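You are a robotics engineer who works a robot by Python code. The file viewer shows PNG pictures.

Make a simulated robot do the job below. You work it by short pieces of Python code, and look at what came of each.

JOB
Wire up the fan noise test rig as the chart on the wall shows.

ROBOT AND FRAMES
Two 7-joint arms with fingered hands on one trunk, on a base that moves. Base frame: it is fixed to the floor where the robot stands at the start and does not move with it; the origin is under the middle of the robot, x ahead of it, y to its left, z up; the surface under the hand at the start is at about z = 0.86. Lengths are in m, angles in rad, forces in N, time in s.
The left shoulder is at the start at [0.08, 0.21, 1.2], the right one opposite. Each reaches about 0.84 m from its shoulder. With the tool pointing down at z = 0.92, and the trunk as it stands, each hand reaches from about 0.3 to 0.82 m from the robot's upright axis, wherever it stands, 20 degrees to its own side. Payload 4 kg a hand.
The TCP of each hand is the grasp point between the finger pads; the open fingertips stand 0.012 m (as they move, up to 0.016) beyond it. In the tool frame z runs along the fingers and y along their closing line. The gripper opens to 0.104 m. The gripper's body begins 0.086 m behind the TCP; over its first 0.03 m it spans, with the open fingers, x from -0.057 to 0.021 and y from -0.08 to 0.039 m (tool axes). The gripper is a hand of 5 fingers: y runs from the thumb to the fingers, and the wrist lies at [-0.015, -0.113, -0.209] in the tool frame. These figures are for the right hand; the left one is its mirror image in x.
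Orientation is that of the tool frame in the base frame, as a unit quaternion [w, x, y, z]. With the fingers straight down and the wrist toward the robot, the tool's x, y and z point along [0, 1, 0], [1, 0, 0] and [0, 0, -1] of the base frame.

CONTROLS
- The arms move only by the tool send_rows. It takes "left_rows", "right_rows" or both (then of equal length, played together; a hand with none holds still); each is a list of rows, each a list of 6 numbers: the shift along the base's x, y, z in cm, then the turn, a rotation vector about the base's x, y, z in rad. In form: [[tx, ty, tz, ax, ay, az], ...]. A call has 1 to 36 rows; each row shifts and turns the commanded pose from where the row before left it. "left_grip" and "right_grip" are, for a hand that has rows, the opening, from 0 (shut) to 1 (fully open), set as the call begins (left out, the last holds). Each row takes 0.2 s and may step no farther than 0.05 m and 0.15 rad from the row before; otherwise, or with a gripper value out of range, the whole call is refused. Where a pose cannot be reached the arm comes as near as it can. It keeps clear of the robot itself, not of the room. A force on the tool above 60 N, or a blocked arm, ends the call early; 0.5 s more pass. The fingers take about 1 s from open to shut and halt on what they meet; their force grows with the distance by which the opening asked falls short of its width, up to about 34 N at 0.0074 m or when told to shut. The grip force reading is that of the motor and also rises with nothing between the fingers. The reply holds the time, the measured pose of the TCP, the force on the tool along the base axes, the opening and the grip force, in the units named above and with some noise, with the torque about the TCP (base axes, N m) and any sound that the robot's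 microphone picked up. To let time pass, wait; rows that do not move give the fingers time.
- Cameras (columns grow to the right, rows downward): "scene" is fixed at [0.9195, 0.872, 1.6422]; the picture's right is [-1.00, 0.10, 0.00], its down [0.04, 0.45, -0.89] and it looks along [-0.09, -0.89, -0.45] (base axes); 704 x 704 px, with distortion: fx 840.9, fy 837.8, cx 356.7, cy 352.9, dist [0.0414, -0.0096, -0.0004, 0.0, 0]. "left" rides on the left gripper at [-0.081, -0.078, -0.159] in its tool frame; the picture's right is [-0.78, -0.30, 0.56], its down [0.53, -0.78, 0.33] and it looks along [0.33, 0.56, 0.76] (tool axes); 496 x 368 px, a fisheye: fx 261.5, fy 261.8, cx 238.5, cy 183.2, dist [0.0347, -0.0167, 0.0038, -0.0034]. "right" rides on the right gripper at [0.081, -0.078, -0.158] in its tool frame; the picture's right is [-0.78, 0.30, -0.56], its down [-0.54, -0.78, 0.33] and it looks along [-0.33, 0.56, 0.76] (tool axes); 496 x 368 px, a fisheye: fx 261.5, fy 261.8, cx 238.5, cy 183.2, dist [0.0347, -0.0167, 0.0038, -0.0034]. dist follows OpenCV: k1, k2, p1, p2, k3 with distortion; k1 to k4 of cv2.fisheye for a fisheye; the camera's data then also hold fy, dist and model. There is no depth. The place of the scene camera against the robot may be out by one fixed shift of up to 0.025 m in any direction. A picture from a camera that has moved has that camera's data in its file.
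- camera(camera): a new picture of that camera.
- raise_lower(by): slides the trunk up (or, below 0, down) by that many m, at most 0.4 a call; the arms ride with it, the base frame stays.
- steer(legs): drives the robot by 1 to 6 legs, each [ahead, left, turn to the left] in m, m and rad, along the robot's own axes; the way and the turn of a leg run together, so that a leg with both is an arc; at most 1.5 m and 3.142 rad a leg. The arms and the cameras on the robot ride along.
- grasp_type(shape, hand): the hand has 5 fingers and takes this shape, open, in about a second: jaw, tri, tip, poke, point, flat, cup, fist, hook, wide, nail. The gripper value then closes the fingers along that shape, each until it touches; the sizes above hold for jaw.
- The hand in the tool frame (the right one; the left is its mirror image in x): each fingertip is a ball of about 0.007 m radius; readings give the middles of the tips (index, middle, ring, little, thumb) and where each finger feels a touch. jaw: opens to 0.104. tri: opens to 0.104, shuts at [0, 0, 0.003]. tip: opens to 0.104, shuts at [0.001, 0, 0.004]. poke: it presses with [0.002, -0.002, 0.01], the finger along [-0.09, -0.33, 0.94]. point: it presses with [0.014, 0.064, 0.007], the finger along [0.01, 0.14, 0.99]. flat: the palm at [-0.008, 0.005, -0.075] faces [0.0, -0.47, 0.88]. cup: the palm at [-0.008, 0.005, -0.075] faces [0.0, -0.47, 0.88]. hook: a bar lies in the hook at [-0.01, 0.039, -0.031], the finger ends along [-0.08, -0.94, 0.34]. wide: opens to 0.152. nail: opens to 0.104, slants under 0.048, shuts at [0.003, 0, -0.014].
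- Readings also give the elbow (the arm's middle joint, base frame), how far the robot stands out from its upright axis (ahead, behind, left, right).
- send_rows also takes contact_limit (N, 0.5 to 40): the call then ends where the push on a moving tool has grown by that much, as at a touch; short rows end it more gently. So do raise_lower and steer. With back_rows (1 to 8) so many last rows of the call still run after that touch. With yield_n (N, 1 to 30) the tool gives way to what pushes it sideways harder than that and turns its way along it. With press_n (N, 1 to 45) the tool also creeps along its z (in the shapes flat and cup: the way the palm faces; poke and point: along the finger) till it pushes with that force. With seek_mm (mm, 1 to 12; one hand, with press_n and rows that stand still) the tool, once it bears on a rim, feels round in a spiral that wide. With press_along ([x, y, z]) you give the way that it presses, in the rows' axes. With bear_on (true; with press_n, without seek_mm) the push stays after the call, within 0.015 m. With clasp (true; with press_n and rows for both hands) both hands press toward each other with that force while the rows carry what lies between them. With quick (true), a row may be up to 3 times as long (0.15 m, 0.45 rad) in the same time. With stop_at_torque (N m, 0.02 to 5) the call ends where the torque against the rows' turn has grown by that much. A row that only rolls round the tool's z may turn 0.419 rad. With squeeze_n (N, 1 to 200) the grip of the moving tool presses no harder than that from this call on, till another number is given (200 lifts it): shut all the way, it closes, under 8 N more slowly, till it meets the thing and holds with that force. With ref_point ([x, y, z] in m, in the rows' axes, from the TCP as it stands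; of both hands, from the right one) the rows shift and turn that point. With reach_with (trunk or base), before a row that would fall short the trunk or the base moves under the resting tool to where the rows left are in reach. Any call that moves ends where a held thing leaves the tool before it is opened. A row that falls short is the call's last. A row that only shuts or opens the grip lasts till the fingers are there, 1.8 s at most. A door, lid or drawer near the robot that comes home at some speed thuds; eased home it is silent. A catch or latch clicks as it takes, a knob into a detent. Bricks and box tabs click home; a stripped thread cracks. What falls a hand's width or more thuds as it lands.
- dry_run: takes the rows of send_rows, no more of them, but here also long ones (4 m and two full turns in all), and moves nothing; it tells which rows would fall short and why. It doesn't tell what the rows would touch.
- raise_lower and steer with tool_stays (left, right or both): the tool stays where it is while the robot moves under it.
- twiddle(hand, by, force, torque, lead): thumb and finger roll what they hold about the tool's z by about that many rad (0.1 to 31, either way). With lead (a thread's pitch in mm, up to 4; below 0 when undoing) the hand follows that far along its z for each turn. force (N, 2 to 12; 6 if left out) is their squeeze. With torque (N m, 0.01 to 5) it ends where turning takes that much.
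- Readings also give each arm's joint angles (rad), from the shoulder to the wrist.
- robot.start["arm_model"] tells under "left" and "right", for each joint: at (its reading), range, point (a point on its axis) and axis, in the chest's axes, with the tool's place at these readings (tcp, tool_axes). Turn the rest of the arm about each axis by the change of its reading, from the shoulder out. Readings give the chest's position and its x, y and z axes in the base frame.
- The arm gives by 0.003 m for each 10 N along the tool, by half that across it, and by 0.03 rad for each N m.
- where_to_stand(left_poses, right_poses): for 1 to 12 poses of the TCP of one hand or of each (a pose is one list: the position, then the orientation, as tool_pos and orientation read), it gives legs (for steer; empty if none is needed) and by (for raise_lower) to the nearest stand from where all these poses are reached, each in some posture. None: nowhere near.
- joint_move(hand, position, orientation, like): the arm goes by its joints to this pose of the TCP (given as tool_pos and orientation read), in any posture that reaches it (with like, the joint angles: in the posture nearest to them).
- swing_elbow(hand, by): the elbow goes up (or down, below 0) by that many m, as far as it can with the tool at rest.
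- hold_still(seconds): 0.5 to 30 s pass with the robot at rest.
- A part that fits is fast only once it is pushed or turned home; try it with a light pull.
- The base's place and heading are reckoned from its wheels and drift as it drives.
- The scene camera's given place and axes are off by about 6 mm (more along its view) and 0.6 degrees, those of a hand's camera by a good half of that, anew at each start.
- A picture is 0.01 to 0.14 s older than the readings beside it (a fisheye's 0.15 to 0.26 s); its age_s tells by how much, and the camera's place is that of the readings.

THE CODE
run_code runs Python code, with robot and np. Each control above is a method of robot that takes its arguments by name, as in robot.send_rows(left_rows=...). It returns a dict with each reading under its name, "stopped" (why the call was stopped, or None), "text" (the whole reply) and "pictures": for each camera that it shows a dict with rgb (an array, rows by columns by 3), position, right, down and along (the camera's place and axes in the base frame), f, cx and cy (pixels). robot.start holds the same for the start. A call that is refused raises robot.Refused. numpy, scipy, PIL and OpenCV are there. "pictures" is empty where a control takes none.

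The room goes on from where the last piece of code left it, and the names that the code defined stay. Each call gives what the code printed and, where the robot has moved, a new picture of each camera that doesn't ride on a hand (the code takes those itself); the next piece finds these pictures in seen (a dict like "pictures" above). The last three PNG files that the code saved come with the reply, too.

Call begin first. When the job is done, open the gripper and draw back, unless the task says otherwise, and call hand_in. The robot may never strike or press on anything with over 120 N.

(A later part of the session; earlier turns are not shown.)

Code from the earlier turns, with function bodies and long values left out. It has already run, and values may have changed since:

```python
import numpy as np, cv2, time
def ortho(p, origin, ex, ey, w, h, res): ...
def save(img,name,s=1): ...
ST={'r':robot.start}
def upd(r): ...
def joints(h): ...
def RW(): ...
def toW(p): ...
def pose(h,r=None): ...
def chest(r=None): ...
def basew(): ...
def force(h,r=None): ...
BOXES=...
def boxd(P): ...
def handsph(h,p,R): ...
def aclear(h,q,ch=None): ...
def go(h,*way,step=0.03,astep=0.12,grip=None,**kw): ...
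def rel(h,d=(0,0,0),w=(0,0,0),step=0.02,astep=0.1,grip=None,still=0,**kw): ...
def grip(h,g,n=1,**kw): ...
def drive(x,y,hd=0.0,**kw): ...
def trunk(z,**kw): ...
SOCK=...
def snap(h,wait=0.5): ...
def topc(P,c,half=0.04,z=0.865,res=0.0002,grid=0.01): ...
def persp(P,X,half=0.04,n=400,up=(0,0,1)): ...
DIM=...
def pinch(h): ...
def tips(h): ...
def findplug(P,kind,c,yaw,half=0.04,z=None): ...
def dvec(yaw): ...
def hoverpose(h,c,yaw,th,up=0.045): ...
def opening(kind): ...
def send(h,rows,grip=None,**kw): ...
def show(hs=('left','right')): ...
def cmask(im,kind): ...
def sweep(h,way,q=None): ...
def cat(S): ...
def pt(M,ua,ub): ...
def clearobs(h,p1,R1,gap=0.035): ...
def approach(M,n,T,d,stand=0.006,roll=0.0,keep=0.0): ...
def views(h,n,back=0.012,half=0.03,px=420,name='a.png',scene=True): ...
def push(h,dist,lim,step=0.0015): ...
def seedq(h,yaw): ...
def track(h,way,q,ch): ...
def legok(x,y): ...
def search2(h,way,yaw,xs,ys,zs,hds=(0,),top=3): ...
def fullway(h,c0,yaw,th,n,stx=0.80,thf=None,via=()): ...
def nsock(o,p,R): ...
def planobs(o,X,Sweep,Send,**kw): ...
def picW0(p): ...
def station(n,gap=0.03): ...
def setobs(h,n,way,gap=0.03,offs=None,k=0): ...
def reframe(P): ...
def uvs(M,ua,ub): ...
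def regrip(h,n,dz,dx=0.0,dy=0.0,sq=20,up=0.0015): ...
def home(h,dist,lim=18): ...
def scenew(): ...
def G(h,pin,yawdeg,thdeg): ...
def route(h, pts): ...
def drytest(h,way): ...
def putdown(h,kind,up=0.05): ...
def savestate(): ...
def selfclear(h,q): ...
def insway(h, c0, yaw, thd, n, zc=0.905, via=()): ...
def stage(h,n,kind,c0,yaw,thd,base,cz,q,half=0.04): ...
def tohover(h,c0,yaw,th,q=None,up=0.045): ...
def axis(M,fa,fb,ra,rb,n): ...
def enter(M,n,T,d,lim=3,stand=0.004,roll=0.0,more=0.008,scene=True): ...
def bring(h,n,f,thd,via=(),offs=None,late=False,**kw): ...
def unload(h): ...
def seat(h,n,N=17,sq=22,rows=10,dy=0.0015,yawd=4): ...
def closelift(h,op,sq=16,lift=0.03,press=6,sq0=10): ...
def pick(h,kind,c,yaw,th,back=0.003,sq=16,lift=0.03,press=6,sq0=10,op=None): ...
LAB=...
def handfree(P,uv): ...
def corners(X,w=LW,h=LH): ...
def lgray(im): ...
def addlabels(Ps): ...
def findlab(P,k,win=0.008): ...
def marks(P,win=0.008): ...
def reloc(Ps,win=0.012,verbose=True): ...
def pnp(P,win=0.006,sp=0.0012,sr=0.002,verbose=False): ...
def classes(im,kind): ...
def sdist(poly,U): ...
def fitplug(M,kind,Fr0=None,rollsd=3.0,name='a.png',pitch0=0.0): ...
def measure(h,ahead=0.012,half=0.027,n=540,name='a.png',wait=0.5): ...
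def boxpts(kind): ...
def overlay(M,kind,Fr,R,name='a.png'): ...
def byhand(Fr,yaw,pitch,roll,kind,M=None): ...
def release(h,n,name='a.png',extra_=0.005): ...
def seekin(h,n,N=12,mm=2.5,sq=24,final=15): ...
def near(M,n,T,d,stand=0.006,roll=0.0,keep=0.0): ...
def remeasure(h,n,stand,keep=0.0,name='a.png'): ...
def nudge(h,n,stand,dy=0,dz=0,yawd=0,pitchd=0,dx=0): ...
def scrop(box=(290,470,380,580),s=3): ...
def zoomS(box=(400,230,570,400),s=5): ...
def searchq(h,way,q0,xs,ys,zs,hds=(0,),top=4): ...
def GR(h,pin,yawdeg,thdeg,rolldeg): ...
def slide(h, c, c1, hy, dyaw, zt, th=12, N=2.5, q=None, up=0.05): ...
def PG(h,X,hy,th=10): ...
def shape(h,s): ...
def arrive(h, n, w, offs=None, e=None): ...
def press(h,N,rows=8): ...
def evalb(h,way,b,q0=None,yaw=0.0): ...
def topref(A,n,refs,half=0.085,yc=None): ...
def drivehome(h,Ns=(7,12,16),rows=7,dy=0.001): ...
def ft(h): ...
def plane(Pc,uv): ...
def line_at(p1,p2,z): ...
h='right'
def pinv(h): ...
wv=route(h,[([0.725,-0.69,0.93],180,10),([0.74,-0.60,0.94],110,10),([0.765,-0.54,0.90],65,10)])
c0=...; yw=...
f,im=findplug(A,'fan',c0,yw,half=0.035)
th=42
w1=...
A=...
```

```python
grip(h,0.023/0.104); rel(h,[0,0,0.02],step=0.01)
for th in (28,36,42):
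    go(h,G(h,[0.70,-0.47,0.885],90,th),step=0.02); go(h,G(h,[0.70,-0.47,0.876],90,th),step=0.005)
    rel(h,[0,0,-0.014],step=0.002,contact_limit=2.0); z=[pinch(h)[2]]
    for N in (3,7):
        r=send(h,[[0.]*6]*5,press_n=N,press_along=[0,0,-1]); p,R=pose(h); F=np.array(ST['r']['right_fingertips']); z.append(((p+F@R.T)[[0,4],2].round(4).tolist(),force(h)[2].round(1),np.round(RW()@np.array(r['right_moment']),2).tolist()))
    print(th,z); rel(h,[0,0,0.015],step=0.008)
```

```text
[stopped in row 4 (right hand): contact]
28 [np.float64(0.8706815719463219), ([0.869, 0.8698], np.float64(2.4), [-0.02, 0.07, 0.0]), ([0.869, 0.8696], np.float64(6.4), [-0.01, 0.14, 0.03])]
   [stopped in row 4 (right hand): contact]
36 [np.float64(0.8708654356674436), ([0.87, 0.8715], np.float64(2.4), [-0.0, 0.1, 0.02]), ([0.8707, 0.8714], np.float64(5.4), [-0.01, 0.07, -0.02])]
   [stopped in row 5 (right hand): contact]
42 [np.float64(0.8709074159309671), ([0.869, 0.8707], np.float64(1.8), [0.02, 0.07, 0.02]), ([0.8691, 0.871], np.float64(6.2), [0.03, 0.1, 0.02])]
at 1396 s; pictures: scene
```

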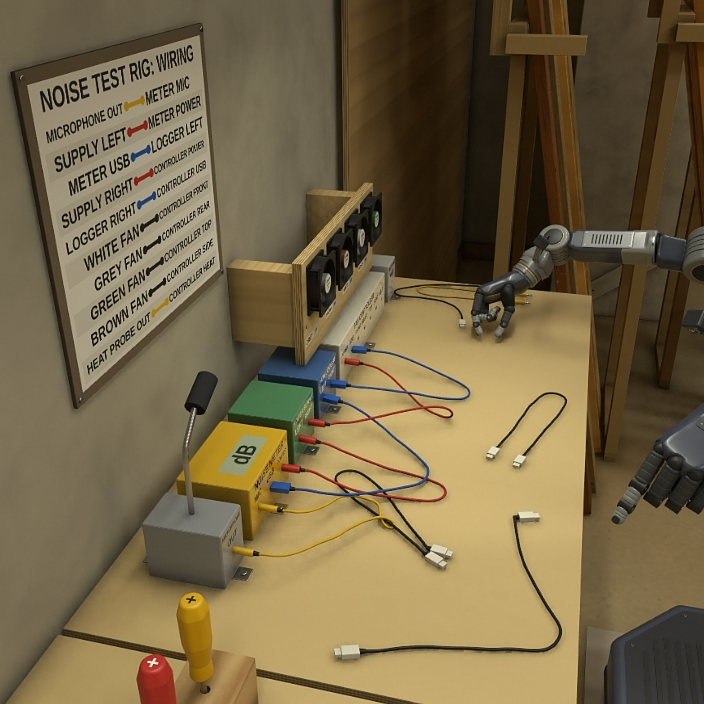

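```python
def pickt(h,c,yaw,thd,roll=4,back=0.002,sq=16,sq0=8,op=0.023,press=6,lift=0.03):
    ro=-roll if h=='right' else roll; yd=np.degrees(yaw); pin=np.array([c[0],c[1],0.869])-back*dvec(yaw); t,R=GR(h,pin,yd,thd,ro); op=op/0.104
    go(h,(t+[0,0,0.025],R),step=0.02,grip=op); go(h,(t+[0,0,0.008],R),step=0.01)
    e=pin-pinch(h); r=rel(h,[e[0],e[1],-0.015],step=0.002,contact_limit=2.5); z=pinch(h)[2]
    if abs(z-0.869)>0.0035: print('   odd touch height',z); tips(h); return False
    grip(h,op,n=3,press_n=press,press_along=[0,0,-1]); p,R=pose(h); print('   tips z',(p+np.array(ST['r'][h+'_fingertips'])@R.T)[[0,4],2].round(4),'moment',(RW()@np.array(ST['r'][h+'_moment'])).round(2))
    grip(h,0.0,n=2,squeeze_n=sq0,press_n=press,press_along=[0,0,-1]); tips(h); p,R=pose(h); print('   tips z',(p+np.array(ST['r'][h+'_fingertips'])@R.T)[[0,4],2].round(4))
    r=rel(h,[0,0,0.008],step=0.004); tips(h)
    if r['stopped']: return False
    r=rel(h,[0,0,lift-0.008],step=0.01,grip=0.0,squeeze_n=sq); tips(h)
    return not r['stopped'] and ST['r'].get(h+'_touch') is not None
go(h,hoverpose(h,np.array([0.765,-0.53]),np.radians(96),np.radians(42),0.045),step=0.02)
A=snap(h); f,im=findplug(A,'fan',np.array([0.765,-0.53]),np.radians(96),half=0.035); save(im,'a.png')
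ok=pickt(h,f[0],f[1],42); print(ok,ft(h))
A=snap(h); save(topc(A,pinch(h),0.03,z=pinch(h)[2]-0.002,res=0.00012),'a.png'); save(zoomS((420,240,560,350),7),'b.png')
```

```text
plug fan [ 0.7646 -0.5294] yaw 99.0 len 29.6 wid 14.8
   [right hand out of reach, approached as far as the arm can: row 3 (row 3: joint 4 at its end (1 is at the shoulder); short by 0.004 m and 0.0 rad)]
   odd touch height 0.8758911560933001
   touch None op 0.0216 gf 0.1 F [-0.2  0.6  0.3] pinch [ 0.7636 -0.5283  0.8759] 
False [[-0.2, 19.6, 3.4], [-7.6, -4.0, -47.0], [-25.1, -6.8, -55.2], [-35.5, -8.2, -62.2], [0.0, -19.0, 2.8]]
at 1402 s; pictures: scene, a.png, b.png
```

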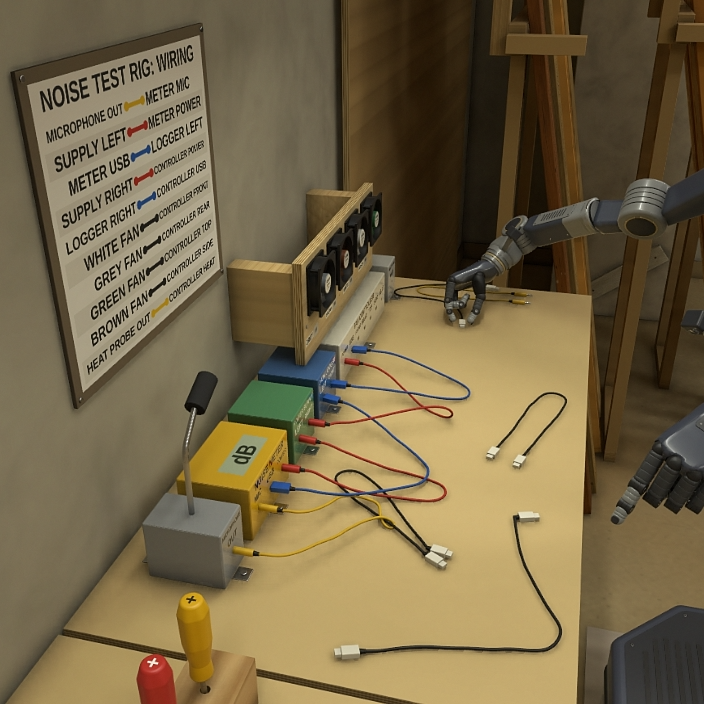

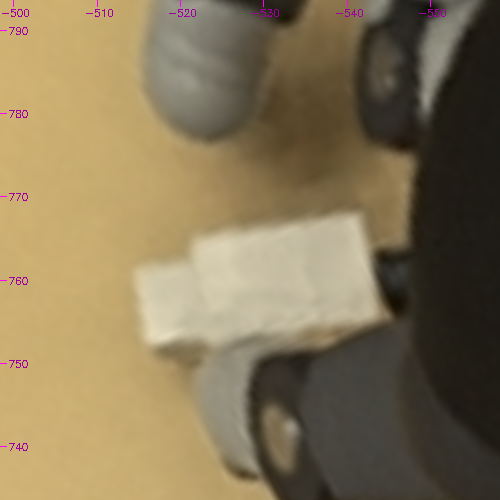

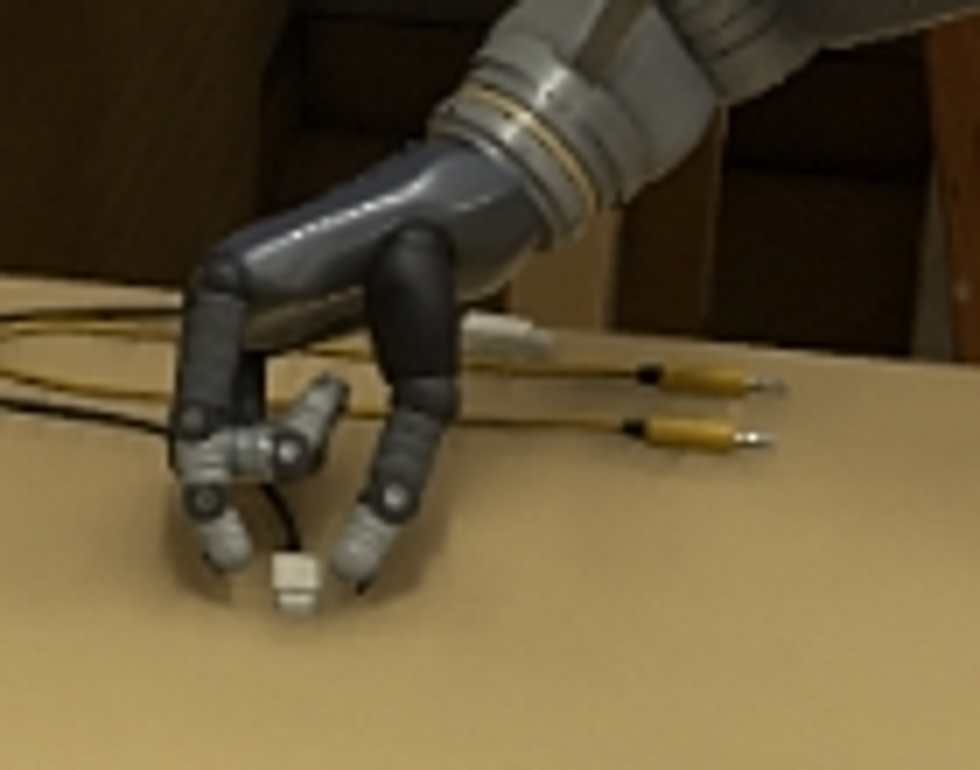

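```python
rel(h,[-0.01,0,0.045],step=0.02); drive(0.18,-0.28,0.0,tool_stays='right'); upd(robot.raise_lower(by=-0.02,tool_stays='right'))
go(h,hoverpose(h,np.array([0.765,-0.53]),np.radians(96),np.radians(42),0.045),step=0.02); show(h)
A=snap(h); f,im=findplug(A,'fan',np.array([0.765,-0.53]),np.radians(96),half=0.035); save(im,'a.png')
ok=pickt(h,f[0],f[1],42); print(ok,ft(h))
A=snap(h); save(topc(A,pinch(h),0.03,z=pinch(h)[2]-0.002,res=0.00012),'a.png'); save(zoomS((420,240,560,350),7),'b.png')
```

```text
t 1408.2 base [ 0.1829 -0.283   0.0026] cz 1.2587
  right [ 0.7577 -0.564   0.9059] z [-0.07  0.67 -0.74] F [-0.1  0.1 -0.4] op 0.0216 q [ 0.96  0.84 -0.96  0.91  1.56 -1.14 -0.34]
   plug fan [ 0.7628 -0.5284] yaw 99.0 len 29.6 wid 14.8
   [stopped in row 6 (right hand): contact]
   tips z [0.8701 0.8684] moment [-0.02  0.12  0.02]
   touch [(0.9, 3.6, 4.7), None, None, None, (0.5, -11.6, 5.4)] op 0.0069 gf 8.1 F [-1.1 -0.6  5.2] pinch [ 0.764  -0.5304  0.8698] 
   tips z [0.8707 0.8706]
   touch [(-1.1, 6.6, 10.1), None, None, None, (-0.1, -5.9, 5.2)] op 0.0073 gf 3.8 F [-0.1  0.6  0.5] pinch [ 0.7635 -0.5305  0.8744] 
   [stopped in row 3 (right hand): the held thing left the tool; the commanded pose is now the measured one]
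   touch None op 0.0 gf 5.1 F [ 0.2 -0.6  0.1] pinch [ 0.7632 -0.5306  0.8914] 
False [[2.1, 4.9, 3.9], [-8.8, -4.5, -47.5], [-25.3, -6.4, -55.4], [-36.3, -9.1, -62.6], [0.5, -8.0, 3.4]]
at 1419 s; pictures: scene, a.png, b.png
```

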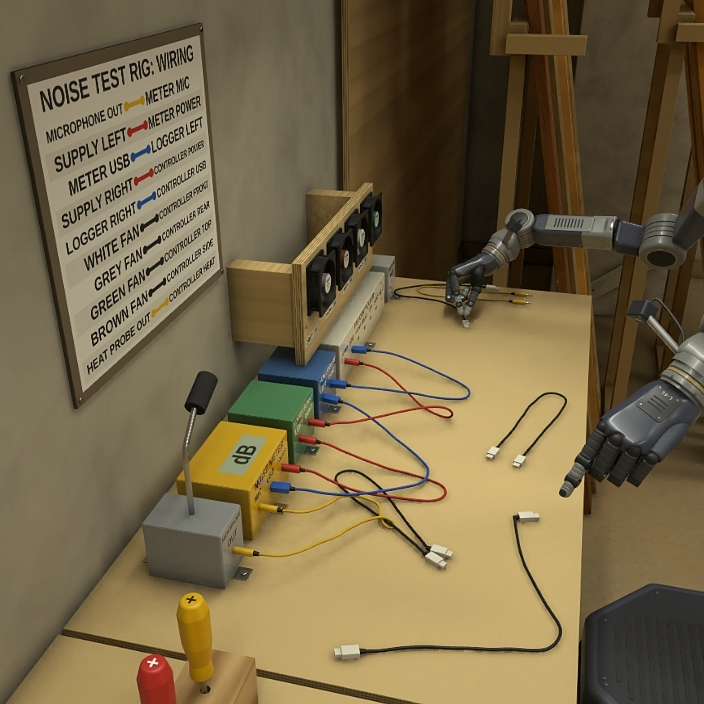

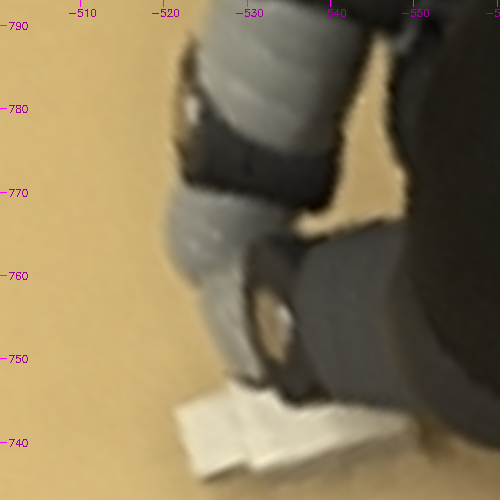

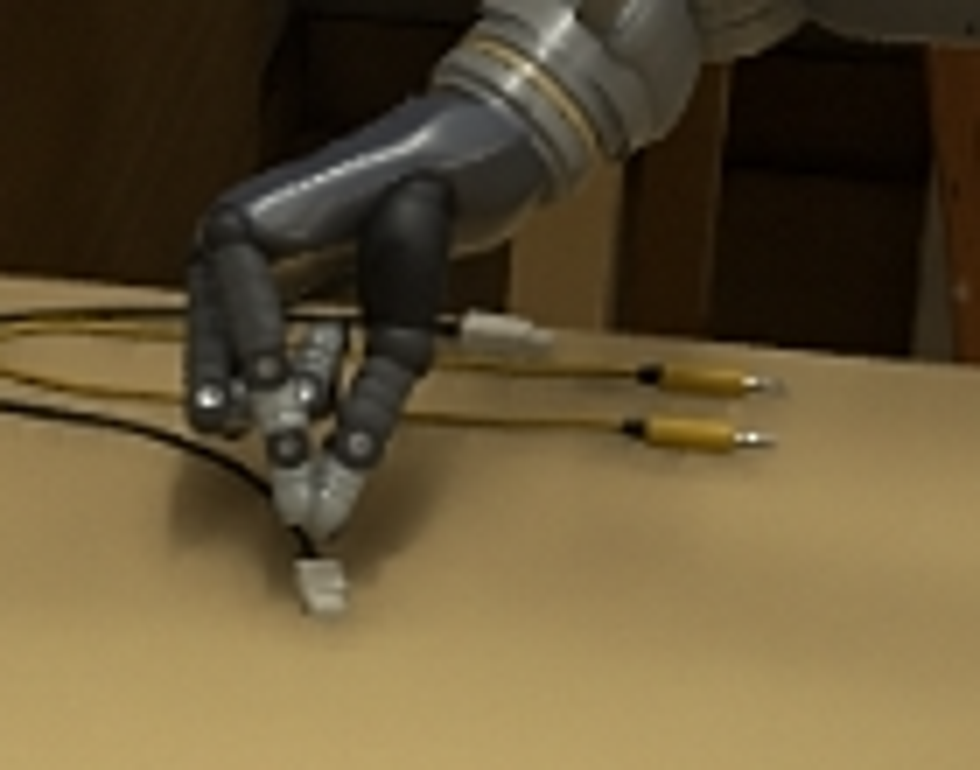

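```python
rel(h,[0,0,0.06],step=0.02); shape('right','nail'); shape('left','nail'); grip('right',opening('fan'))
go(h,G(h,[0.80,-0.45,1.00],10,40),step=0.035); A1=snap(h); reloc([A1]); A1,_=pnp(A1)
go(h,G(h,[0.80,-0.50,0.93],30,50),step=0.035) if False else None
go(h,G(h,[0.82,-0.40,0.93],0,33),step=0.03); A2=snap(h); A2,_=pnp(A2)
ims=[]
for A in (A1,A2):
    im=ortho(A,[0.950,-0.33,1.16],[0,-1,0],[0,0,-1],0.28,0.20,0.0003).copy()
    for z in np.arange(0.97,1.16,0.01): v=int(round((1.16-z)/0.0003)); cv2.line(im,(0,v),(12,v),(255,0,255),1); cv2.putText(im,'%d'%round(z*1000),(14,v+4),0,0.35,(255,0,255),1)
    for y in np.arange(-0.60,-0.33,0.02): u=int(round((-0.33-y)/0.0003)); cv2.line(im,(u,0),(u,12),(255,0,255),1); cv2.putText(im,'%d'%round(y*1000),(u-14,24),0,0.35,(255,0,255),1)
    ims.append(im); print(A['position'])
save(ims[0],'a.png'); save(ims[1],'b.png')
for n_ in ('white','grey'):
  for th in (30,34,38):
    Pp,rr=handsph('right',*G('right',SOCK[n_]-[0.015,0,-0.003],0,th)); print(n_,th,((boxd(Pp)-rr)*1000).round(0), Pp[-1].round(3))
```

```text
reloc n=16 [-4.6 -1.2 -0.4 -1. ] med px 0.05
[ 0.7502 -0.3806  1.1605]
[ 0.806  -0.3257  1.0966]
white 30 [ 6.  6. -5. -8. 10. 26. 42.  6. 47.  9. 19. 29. 51. -5.] [ 0.956 -0.337  1.159]
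white 34 [ 7.  7. -3. -6. 12. 28. 44. 11. 51. 14. 25. 36. 60. -2.] [ 0.944 -0.337  1.158]
white 38 [ 7.  7. -1. -3. 14. 31. 47. 15. 53. 18. 30. 44. 70.  1.] [ 0.933 -0.337  1.156]
grey 30 [ 6.  6. -5. -8. 10. 26. 42.  6. 47.  9. 19. 31. 68. -2.] [ 0.956 -0.097  1.159]
grey 34 [ 7.  7. -3. -6. 12. 28. 44. 11. 51. 14. 25. 39. 76.  8.] [ 0.944 -0.097  1.158]
grey 38 [ 7.  7. -1. -3. 14. 31. 47. 15. 53. 18. 30. 46. 85. 13.] [ 0.933 -0.097  1.156]
at 1430 s; pictures: scene, a.png, b.png
```

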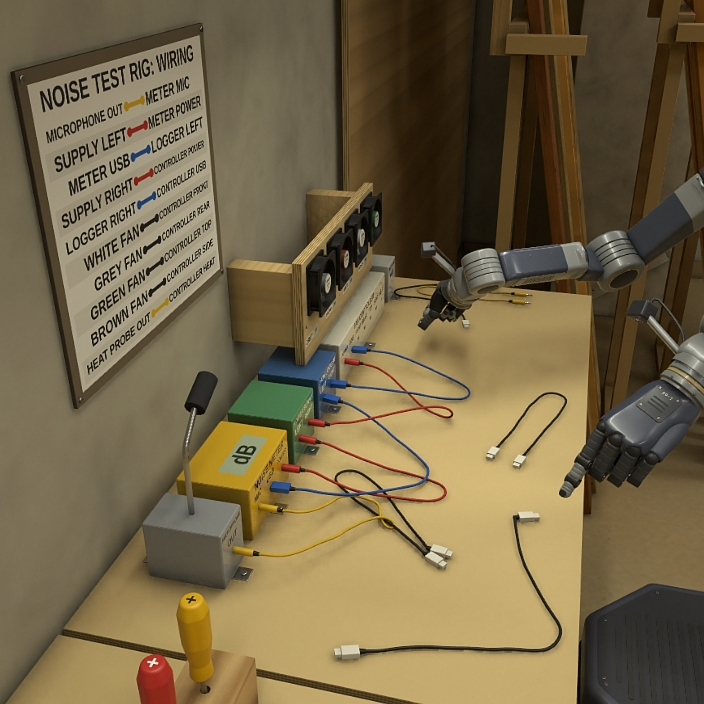

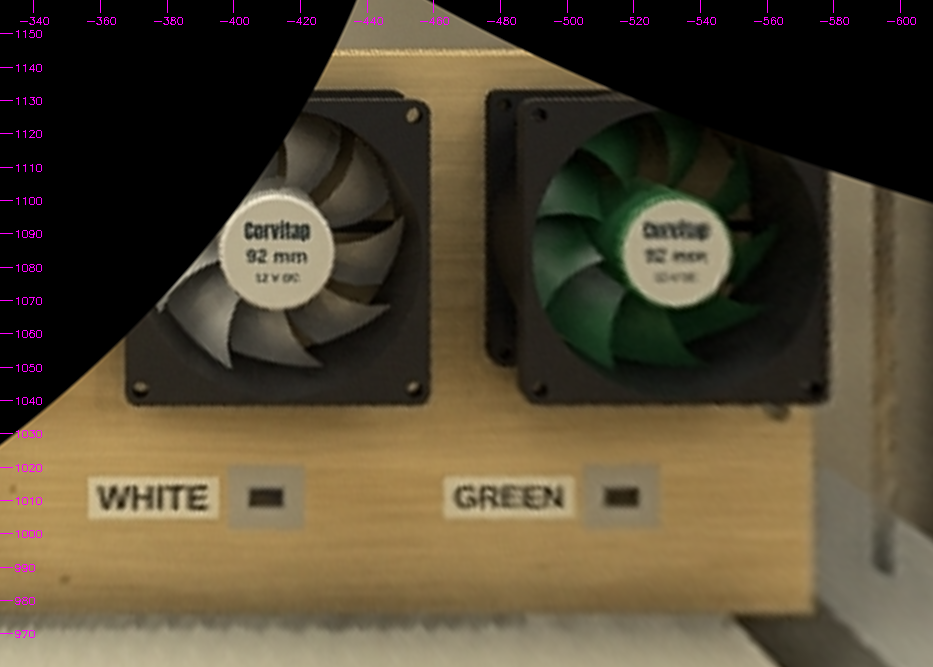

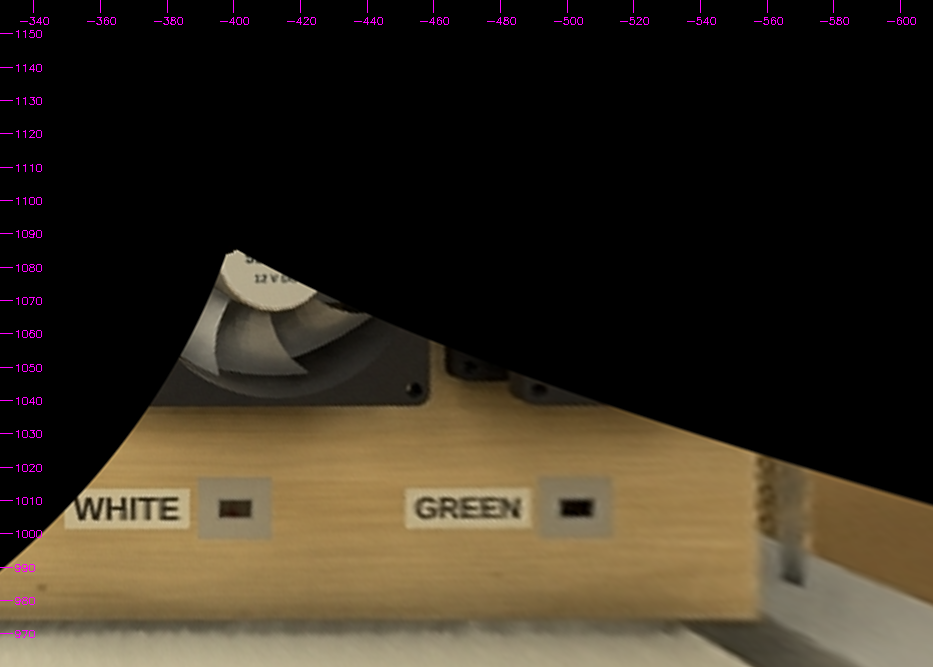

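```python
BOXES[2]=((0.975,-0.6,0.95),(1.12,-0.11,1.145)); BOXES[3]=((0.950,-0.580,1.0385),(1.0,-0.127,1.1305))
A2['seen']={'green','white','c_top','c_side','c_heat','p_out','c_rear'}; addlabels([A2]); print(list(LAB)[-8:])
c0=np.array([0.755,-0.535]); yw=np.radians(112)
hp,hR=hoverpose(h,c0,yw,np.radians(32)); wv=route(h,[([0.78,-0.47,0.97],40,33),([0.76,-0.53,0.95],105,32)])+[(hp,hR)]
if drytest(h,wv):
    go(h,*wv,step=0.035); show(h); A=snap(h); f,im=findplug(A,'fan',c0,yw,half=0.035); save(im,'a.png')
```

```text
['c_frontb', 'c_reara', 'c_rearb', 'c_topb', 'greya', 'browna', 'whitea', 'greena']
t 1435.2 base [ 0.1783 -0.2841  0.0016] cz 1.2611
  right [ 0.7538 -0.5635  0.8893] z [-0.2   0.49 -0.85] F [ 0.2 -0.4  0.4] op 0.0257 q [ 0.81  0.92 -0.9   0.74  1.51 -1.26 -0.63]
   plug fan [ 0.751  -0.5323] yaw 105.5 len 29.7 wid 14.7
at 1436 s; pictures: scene, a.png
```

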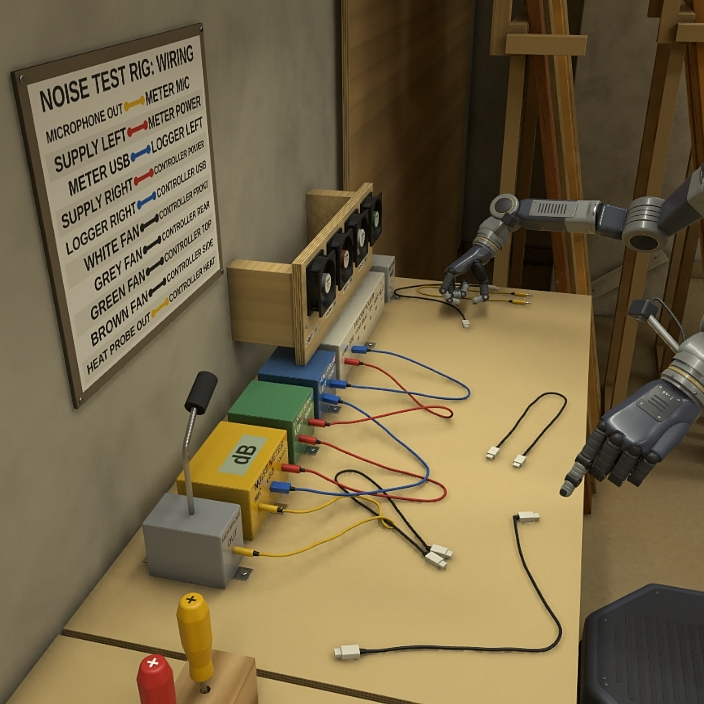

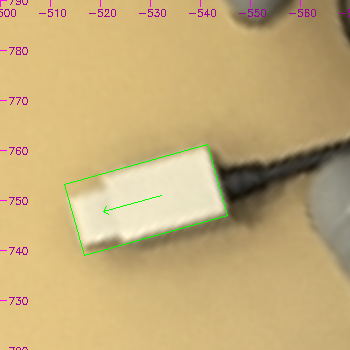

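```python
grip('left',0.2)
n='c_side'; ok=pick(h,'fan',f[0],f[1],np.radians(32),sq=20,back=0.003); print(ok)
if ok:
    w1=route(h,[([0.755,-0.54,0.91],105,32),([0.78,-0.56,1.06],45,42),([0.80,-0.60,1.20],10,55),([0.78,-0.64,1.31],0,66)])
    if drytest(h,w1):
        go(h,*w1[:-1],step=0.025); tips(h); z1=zoomS((380,150,600,350),4)
        go(h,w1[-1],step=0.02,contact_limit=2.5); tips(h); z2=zoomS((380,150,600,350),4); save(np.hstack([z1,z2]),'a.png'); show(h)
```

```text
[stopped in row 7 (right hand): contact]
   touch [(0.1, 11.3, -10.0), None, None, None, (-0.2, -13.3, -11.5)] op 0.0117 gf 6.9 F [-0.4 -0.8  5.5] pinch [ 0.7496 -0.536   0.8683] 
   touch [(3.3, 6.6, -12.9), None, None, None, (1.6, -7.2, -14.0)] op 0.009 gf 9.1 F [ 0.4  0.3 -0.5] pinch [ 0.7512 -0.5353  0.8961] 
True
   touch [(2.9, 6.5, -12.8), None, None, None, (2.1, -7.7, -13.9)] op 0.0089 gf 9.4 F [-0.1  0.1  0.4] pinch [ 0.7995 -0.6007  1.2005] 
   touch [(3.2, 6.4, -13.2), None, None, None, (1.6, -7.0, -14.3)] op 0.0088 gf 9.1 F [-0.4 -0.   0. ] pinch [ 0.7806 -0.6377  1.3084] 
t 1457.0 base [ 0.1783 -0.2841  0.0016] cz 1.2586
  right [ 0.7926 -0.6397  1.2998] z [ 0.91 -0.   -0.41] F [-0.4 -0.   0. ] op 0.0088 q [ 0.61  1.15 -0.61  1.7  -0.11 -1.68  1.94]
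at 1457 s; pictures: scene, a.png
```

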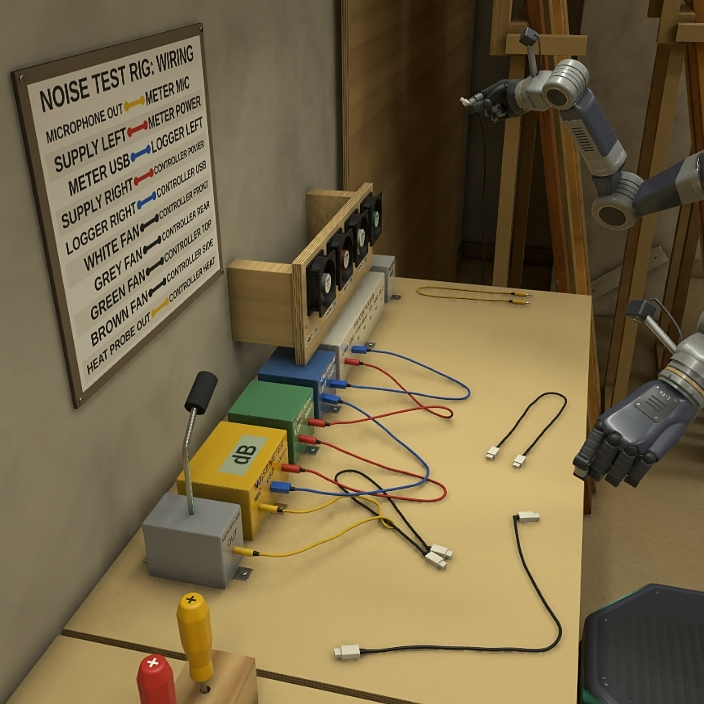

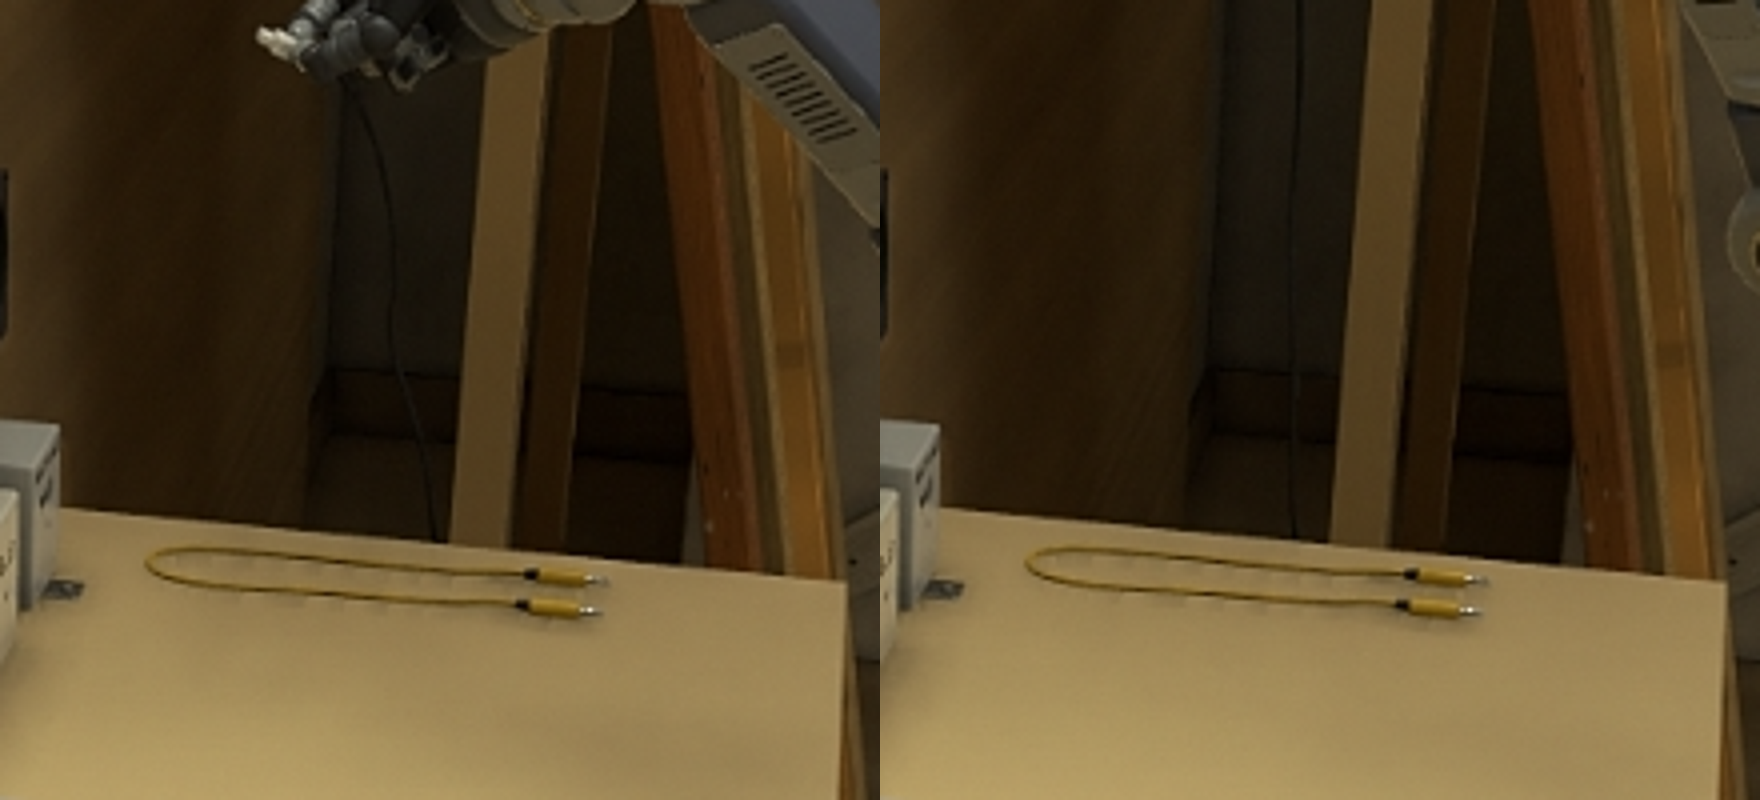

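```python
wv=[G(h,[0.78,-0.785,1.31],0,66)]
ch=chest(); 
if drytest(h,wv):
    go(h,*wv,step=0.02,contact_limit=2.5); print(toW(np.array(ST['r']['right_elbow'])), aclear(h,joints(h)))
    trunk(1.39,contact_limit=2.5); tips(h); show(h); save(zoomS((380,130,600,350),4),'a.png')
```

```text
[ 0.4285 -0.695   1.1208] 0.21621954162394474
   touch [(2.8, 7.2, -13.1), None, None, None, (0.3, -7.4, -13.7)] op 0.0088 gf 9.0 F [ 0.   0.9 -0.1] pinch [ 0.7783 -0.7853  1.4395] 
t 1472.6 base [ 0.1783 -0.2841  0.0016] cz 1.3899
  right [ 0.7904 -0.7874  1.4309] z [ 0.91 -0.01 -0.4 ] F [ 0.   0.9 -0.1] op 0.0088 q [ 0.86  1.15 -0.48  1.5   0.1  -1.36  1.72]
at 1473 s; pictures: scene, a.png
```

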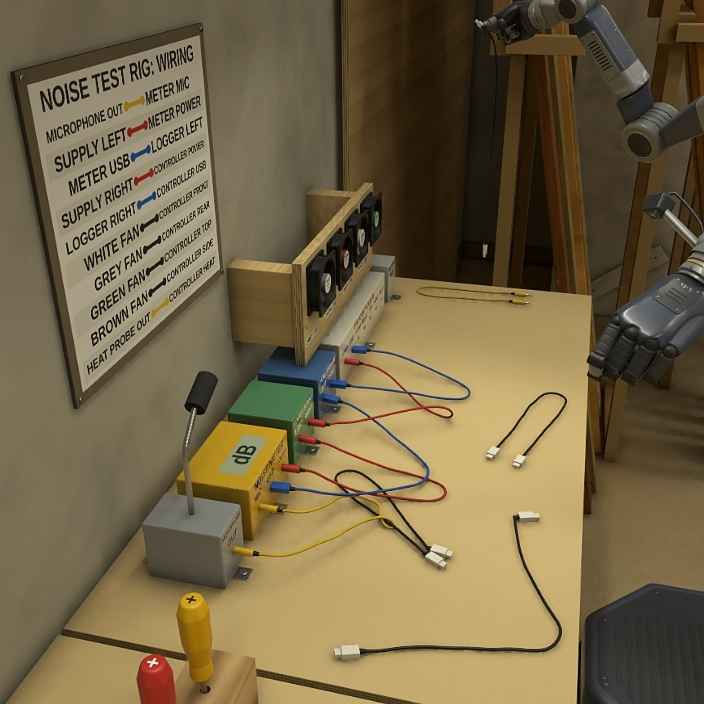

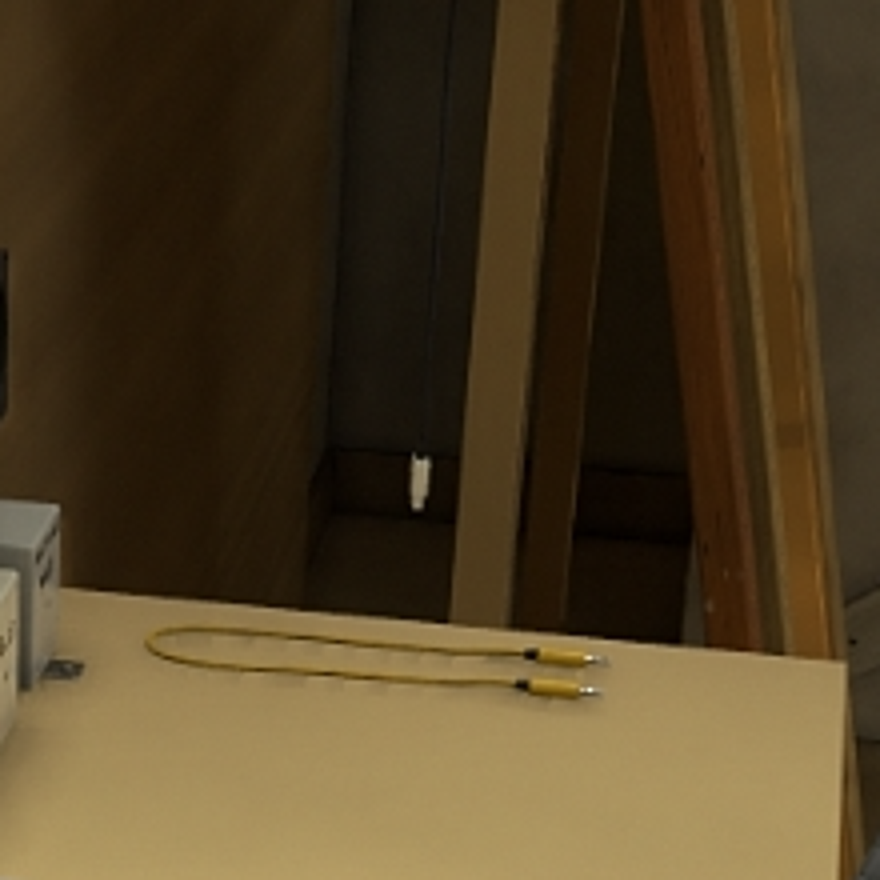

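```python
def lay(h,pts,base,cz=1.29,box=(380,270,620,480),relpos=(0.57,-0.22)):
    # lead hangs from the hand; pts: (pinch,yaw,tilt) from the touch-down on
    b=basew(); z=max(pinch(h)[2],1.44)
    w=[G(h,[b[0]+relpos[0],b[1]+relpos[1],z],0,66)]
    if not drytest(h,w): return False
    go(h,*w,step=0.02); drive(*base)
    w=route(h,pts); top_=G(h,[pts[0][0][0],pts[0][0][1],1.43],0,66); go(h,top_,step=0.02)
    upd(robot.raise_lower(by=float(cz-ST['r']['chest position'][2]),tool_stays=h)); upd(robot.hold_still(seconds=1.5)); show(h)
    if not drytest(h,w): return False
    go(h,w[0],step=0.01); go(h,w[1],step=0.01); z1=zoomS(box,3)
    go(h,*w[2:],step=0.02); z2=zoomS(box,3); save(np.hstack([z1,z2]),'a.png'); tips(h); show(h); return True
pts=[([0.59,-0.395,1.395],0,66),([0.59,-0.445,1.345],0,63),([0.60,-0.55,1.24],0,56),([0.68,-0.59,1.12],0,46),([0.76,-0.55,1.01],0,37)]
o=searchq(h,route(h,pts),joints(h),[0.0,0.05,0.1],[-0.3,-0.2,-0.1],[1.28,1.34])
st=station(n); wI=[G(h,*pts[-1]),G(h,st-[0.04,0,0],0,32),G(h,st,0,32)]; e=G(h,SOCK[n]-[0.008,0,0],0,32)
o2=search2(h,wI+[e],0.0,[0.24,0.28,0.31],[-0.25,-0.18,-0.1],[1.24,1.28])
```

```text
plan right 0.11 (0.1, -0.3, 1.28, 0.0) [-0.75  1.23 -0.03  1.7  -1.38 -1.9   1.54] [-0.63  0.87  0.9   1.2  -1.23 -1.1   1.66] m 0.11 q2 0.79 c 0.089
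  plan right 0.11 (0.1, -0.3, 1.34, 0.0) [-0.73  1.02 -0.06  1.81 -1.33 -1.9   1.65] [-0.55  0.74  0.76  1.09 -1.16 -1.07  1.83] m 0.11 q2 0.54 c 0.086
  plan right 0.10 (0.0, -0.1, 1.34, 0.0) [ 0.4   1.15 -0.59  1.77 -0.28 -1.86  1.93] [ 0.26  1.19 -0.39  0.14 -0.43 -0.74  2.04] m 0.10 q2 0.75 c 0.193
  plan right 0.09 (0.1, -0.2, 1.28, 0.0) [-0.48  1.21 -0.02  1.91 -1.17 -1.92  1.33] [-0.42  0.85  0.9   1.22 -1.07 -1.    1.44] m 0.09 q2 0.81 c 0.132
  plan right 0.30 (0.24, -0.1, 1.24, 0.0) [ 0.84  0.49 -0.56  1.77 -0.24 -1.47  1.49] [ 0.35  0.85 -0.52  0.82 -0.34 -1.17  1.93] m 0.54 q2 0.49 c 0.070
  plan right 0.27 (0.24, -0.18, 1.24, 0.0) [ 0.65  0.43 -0.6   1.86 -0.4  -1.6   1.63] [ 0.19  0.82 -0.49  0.86 -0.41 -1.28  2.04] m 0.40 q2 0.45 c 0.064
  plan right 0.27 (0.24, -0.25, 1.24, 0.0) [ 0.42  0.42 -0.59  1.87 -0.52 -1.73  1.75] [ 0.    0.84 -0.4   0.81 -0.5  -1.36  2.12] m 0.28 q2 0.45 c 0.060
at 1473 s; pictures: none, as the robot has not moved
```

```python
pts=[([0.59,-0.395,1.395],0,72),([0.59,-0.445,1.345],0,68),([0.60,-0.55,1.24],0,58),([0.68,-0.59,1.12],0,46),([0.76,-0.55,1.01],0,37)]
ok=lay(h,pts,(0.05,-0.17),cz=1.29,relpos=(0.58,-0.25)); print(ok)
```

```text
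t 1483.9 base [ 0.0554 -0.1693  0.0126] cz 1.2928
  right [ 0.6009 -0.3987  1.4209] z [ 0.91  0.01 -0.41] F [-0.   0.  -0.3] op 0.0089 q [-0.09  1.3  -0.18  1.76 -0.74 -1.98  1.52]
   touch [(2.5, 5.2, -11.9), None, None, None, (0.9, -7.1, -13.4)] op 0.0089 gf 9.4 F [ 0.  -0.4 -0.5] pinch [ 0.7611 -0.5512  1.0073] 
t 1493.8 base [ 0.0554 -0.1693  0.0126] cz 1.2883
  right [ 0.7675 -0.5533  0.994 ] z [ 0.61 -0.   -0.79] F [ 0.  -0.4 -0.5] op 0.0089 q [ 0.08  0.87  0.16  0.86 -0.72 -1.06  1.72]
True
at 1494 s; pictures: scene, a.png
```

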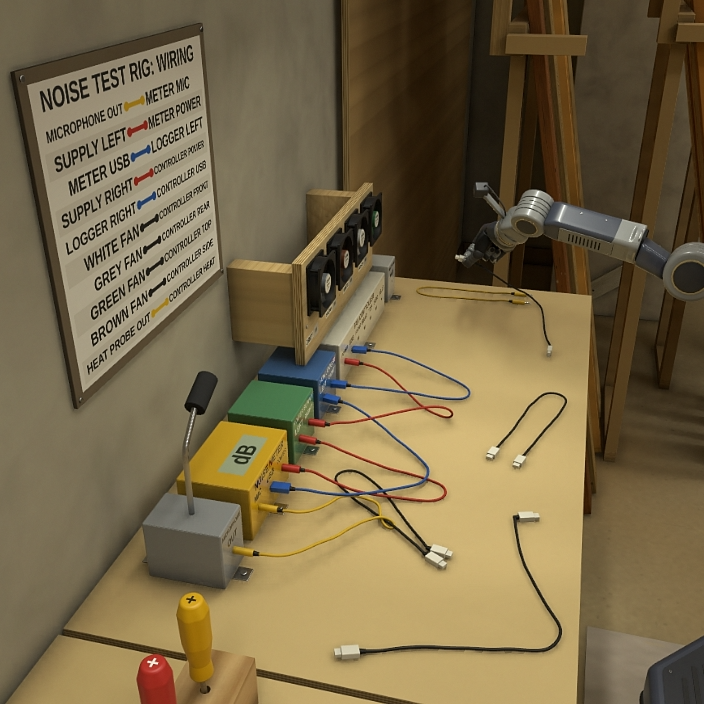

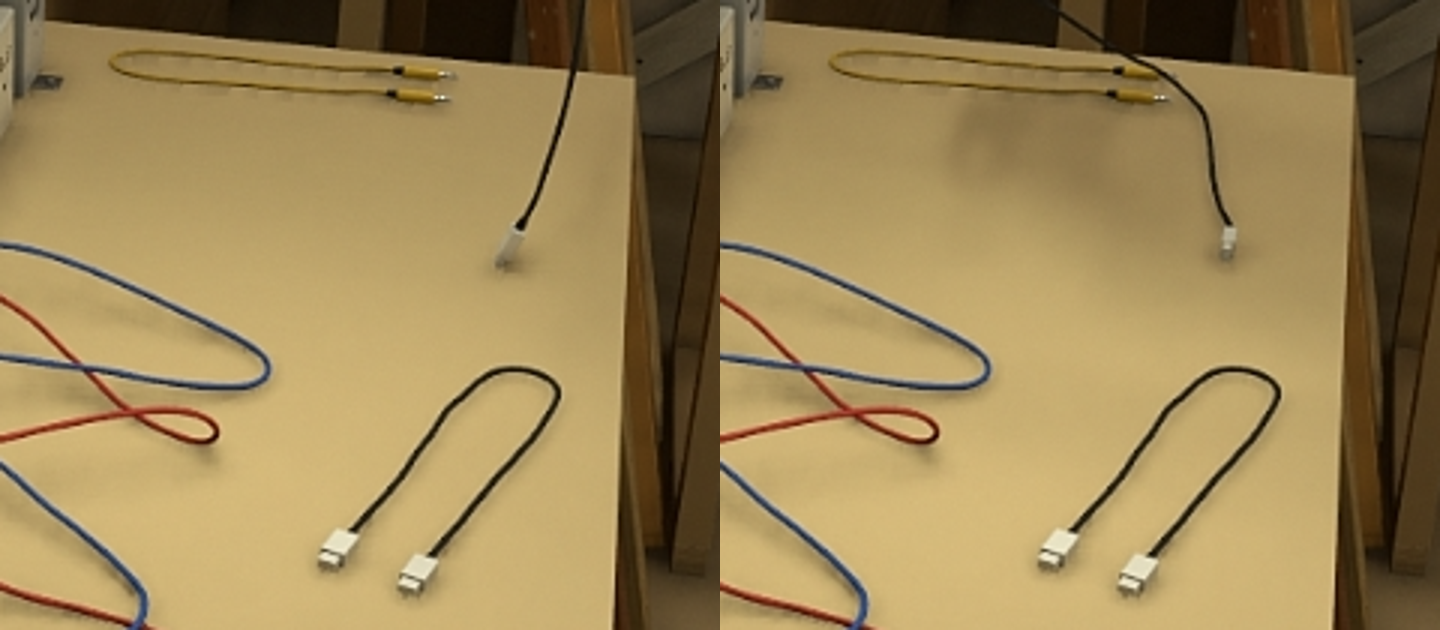

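```python
drive(0.255,-0.13,tool_stays='right'); upd(robot.raise_lower(by=float(1.25-ST['r']['chest position'][2]),tool_stays='right')); show(h)
M=arrive(h,n,wI[1:]); show(h)
```

```text
t 1499.9 base [ 0.245  -0.1322  0.0116] cz 1.251
  right [ 0.7666 -0.553   0.9956] z [ 0.61 -0.   -0.8 ] F [-0.7 -0.1 -0.7] op 0.0089 q [ 0.13  0.37  0.26  1.8  -0.47 -1.35  1.28]
   touch [(1.4, 5.8, -11.7), None, None, None, (-0.6, -7.3, -11.0)] op 0.0089 gf 9.1 F [-0.1 -0.2 -0.3] pinch [ 0.8482 -0.4883  0.9031] 
reloc n=10 [ 2.  -0.8 -0.  -1.6] med px 0.11
  obs 7 4.93 [ 0.7771 -0.2958  1.0061] [ 0.23 -0.9   0.36] [-0.2   0.57 -0.29  1.1   1.37 -1.08  2.07] (-0.08, 0.38, 0.1) (337, 120) socks 3
   touch [(1.7, 6.4, -10.0), None, None, None, (0.3, -8.1, -10.9)] op 0.0089 gf 9.0 F [0.  0.2 0. ] pinch [ 0.889  -0.4886  0.904 ] 
   marks seen 7 15 c [ 0.901  -0.4886  0.901 ]
t 1508.8 base [ 0.247  -0.1329  0.01  ] cz 1.2505
  right [ 0.8941 -0.4906  0.8901] z [ 0.53  0.   -0.85] F [0.  0.2 0. ] op 0.0089 q [ 0.01  0.61  0.17  1.11 -0.71 -1.15  1.69]
at 1509 s; pictures: scene, a.png
```

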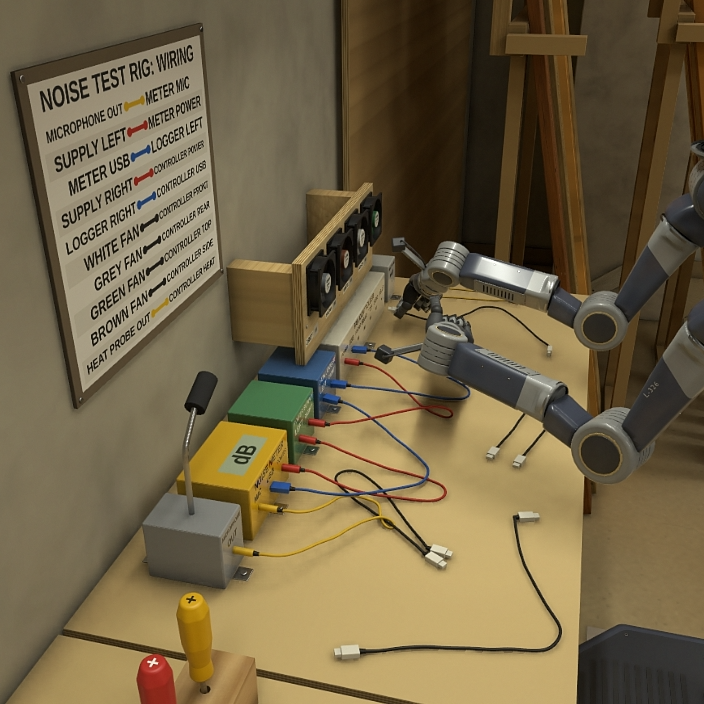

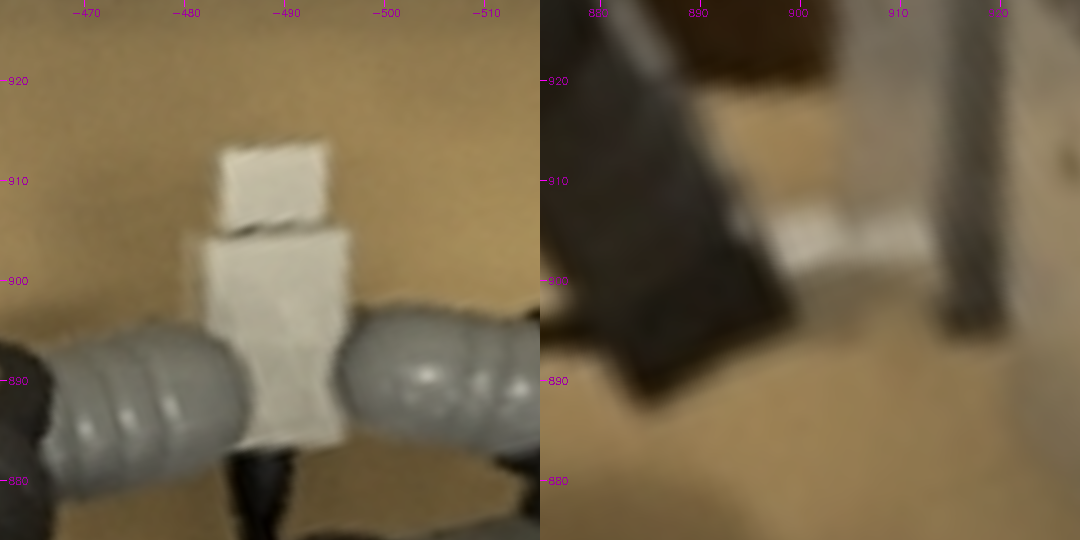

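```python
print(DIM['fan'], boxpts('fan'))
Fr=pt(M,(268,238),(850,270)); T,d,roll=byhand(Fr,1.5,9.0,0,'fan',M)
save(np.hstack([(((persp(M['B'],M['c'],0.025,540)/255.-0.25).clip(0,1)*2).clip(0,1)*255).astype(np.uint8),persp(M['A'],M['c'],0.025,540)]),'a.png')
```

```text
{'L': 0.022, 'W': 0.014, 'H': 0.01, 'T': 0.008} [array([[-0.022, -0.007, -0.005],
       [-0.022, -0.007,  0.005],
       [-0.022,  0.007, -0.005],
       [-0.022,  0.007,  0.005],
       [ 0.   , -0.007, -0.005],
       [ 0.   , -0.007,  0.005],
       [ 0.   ,  0.007, -0.005],
       [ 0.   ,  0.007,  0.005]]), array([[ 0.    , -0.005 , -0.0032],
       [ 0.    , -0.005 ,  0.0032],
       [ 0.    ,  0.005 , -0.0032],
       [ 0.    ,  0.005 ,  0.0032],
       [ 0.008 , -0.005 , -0.0032],
       [ 0.008 , -0.005 ,  0.0032],
       [ 0.008 ,  0.005 , -0.0032],
       [ 0.008 ,  0.005 ,  0.0032]])]
   pt [ 0.9045 -0.4883  0.9011] [array([-0.5, -0.1]), array([-0.2,  0.1])]
at 1509 s; pictures: b.png, a.png
```

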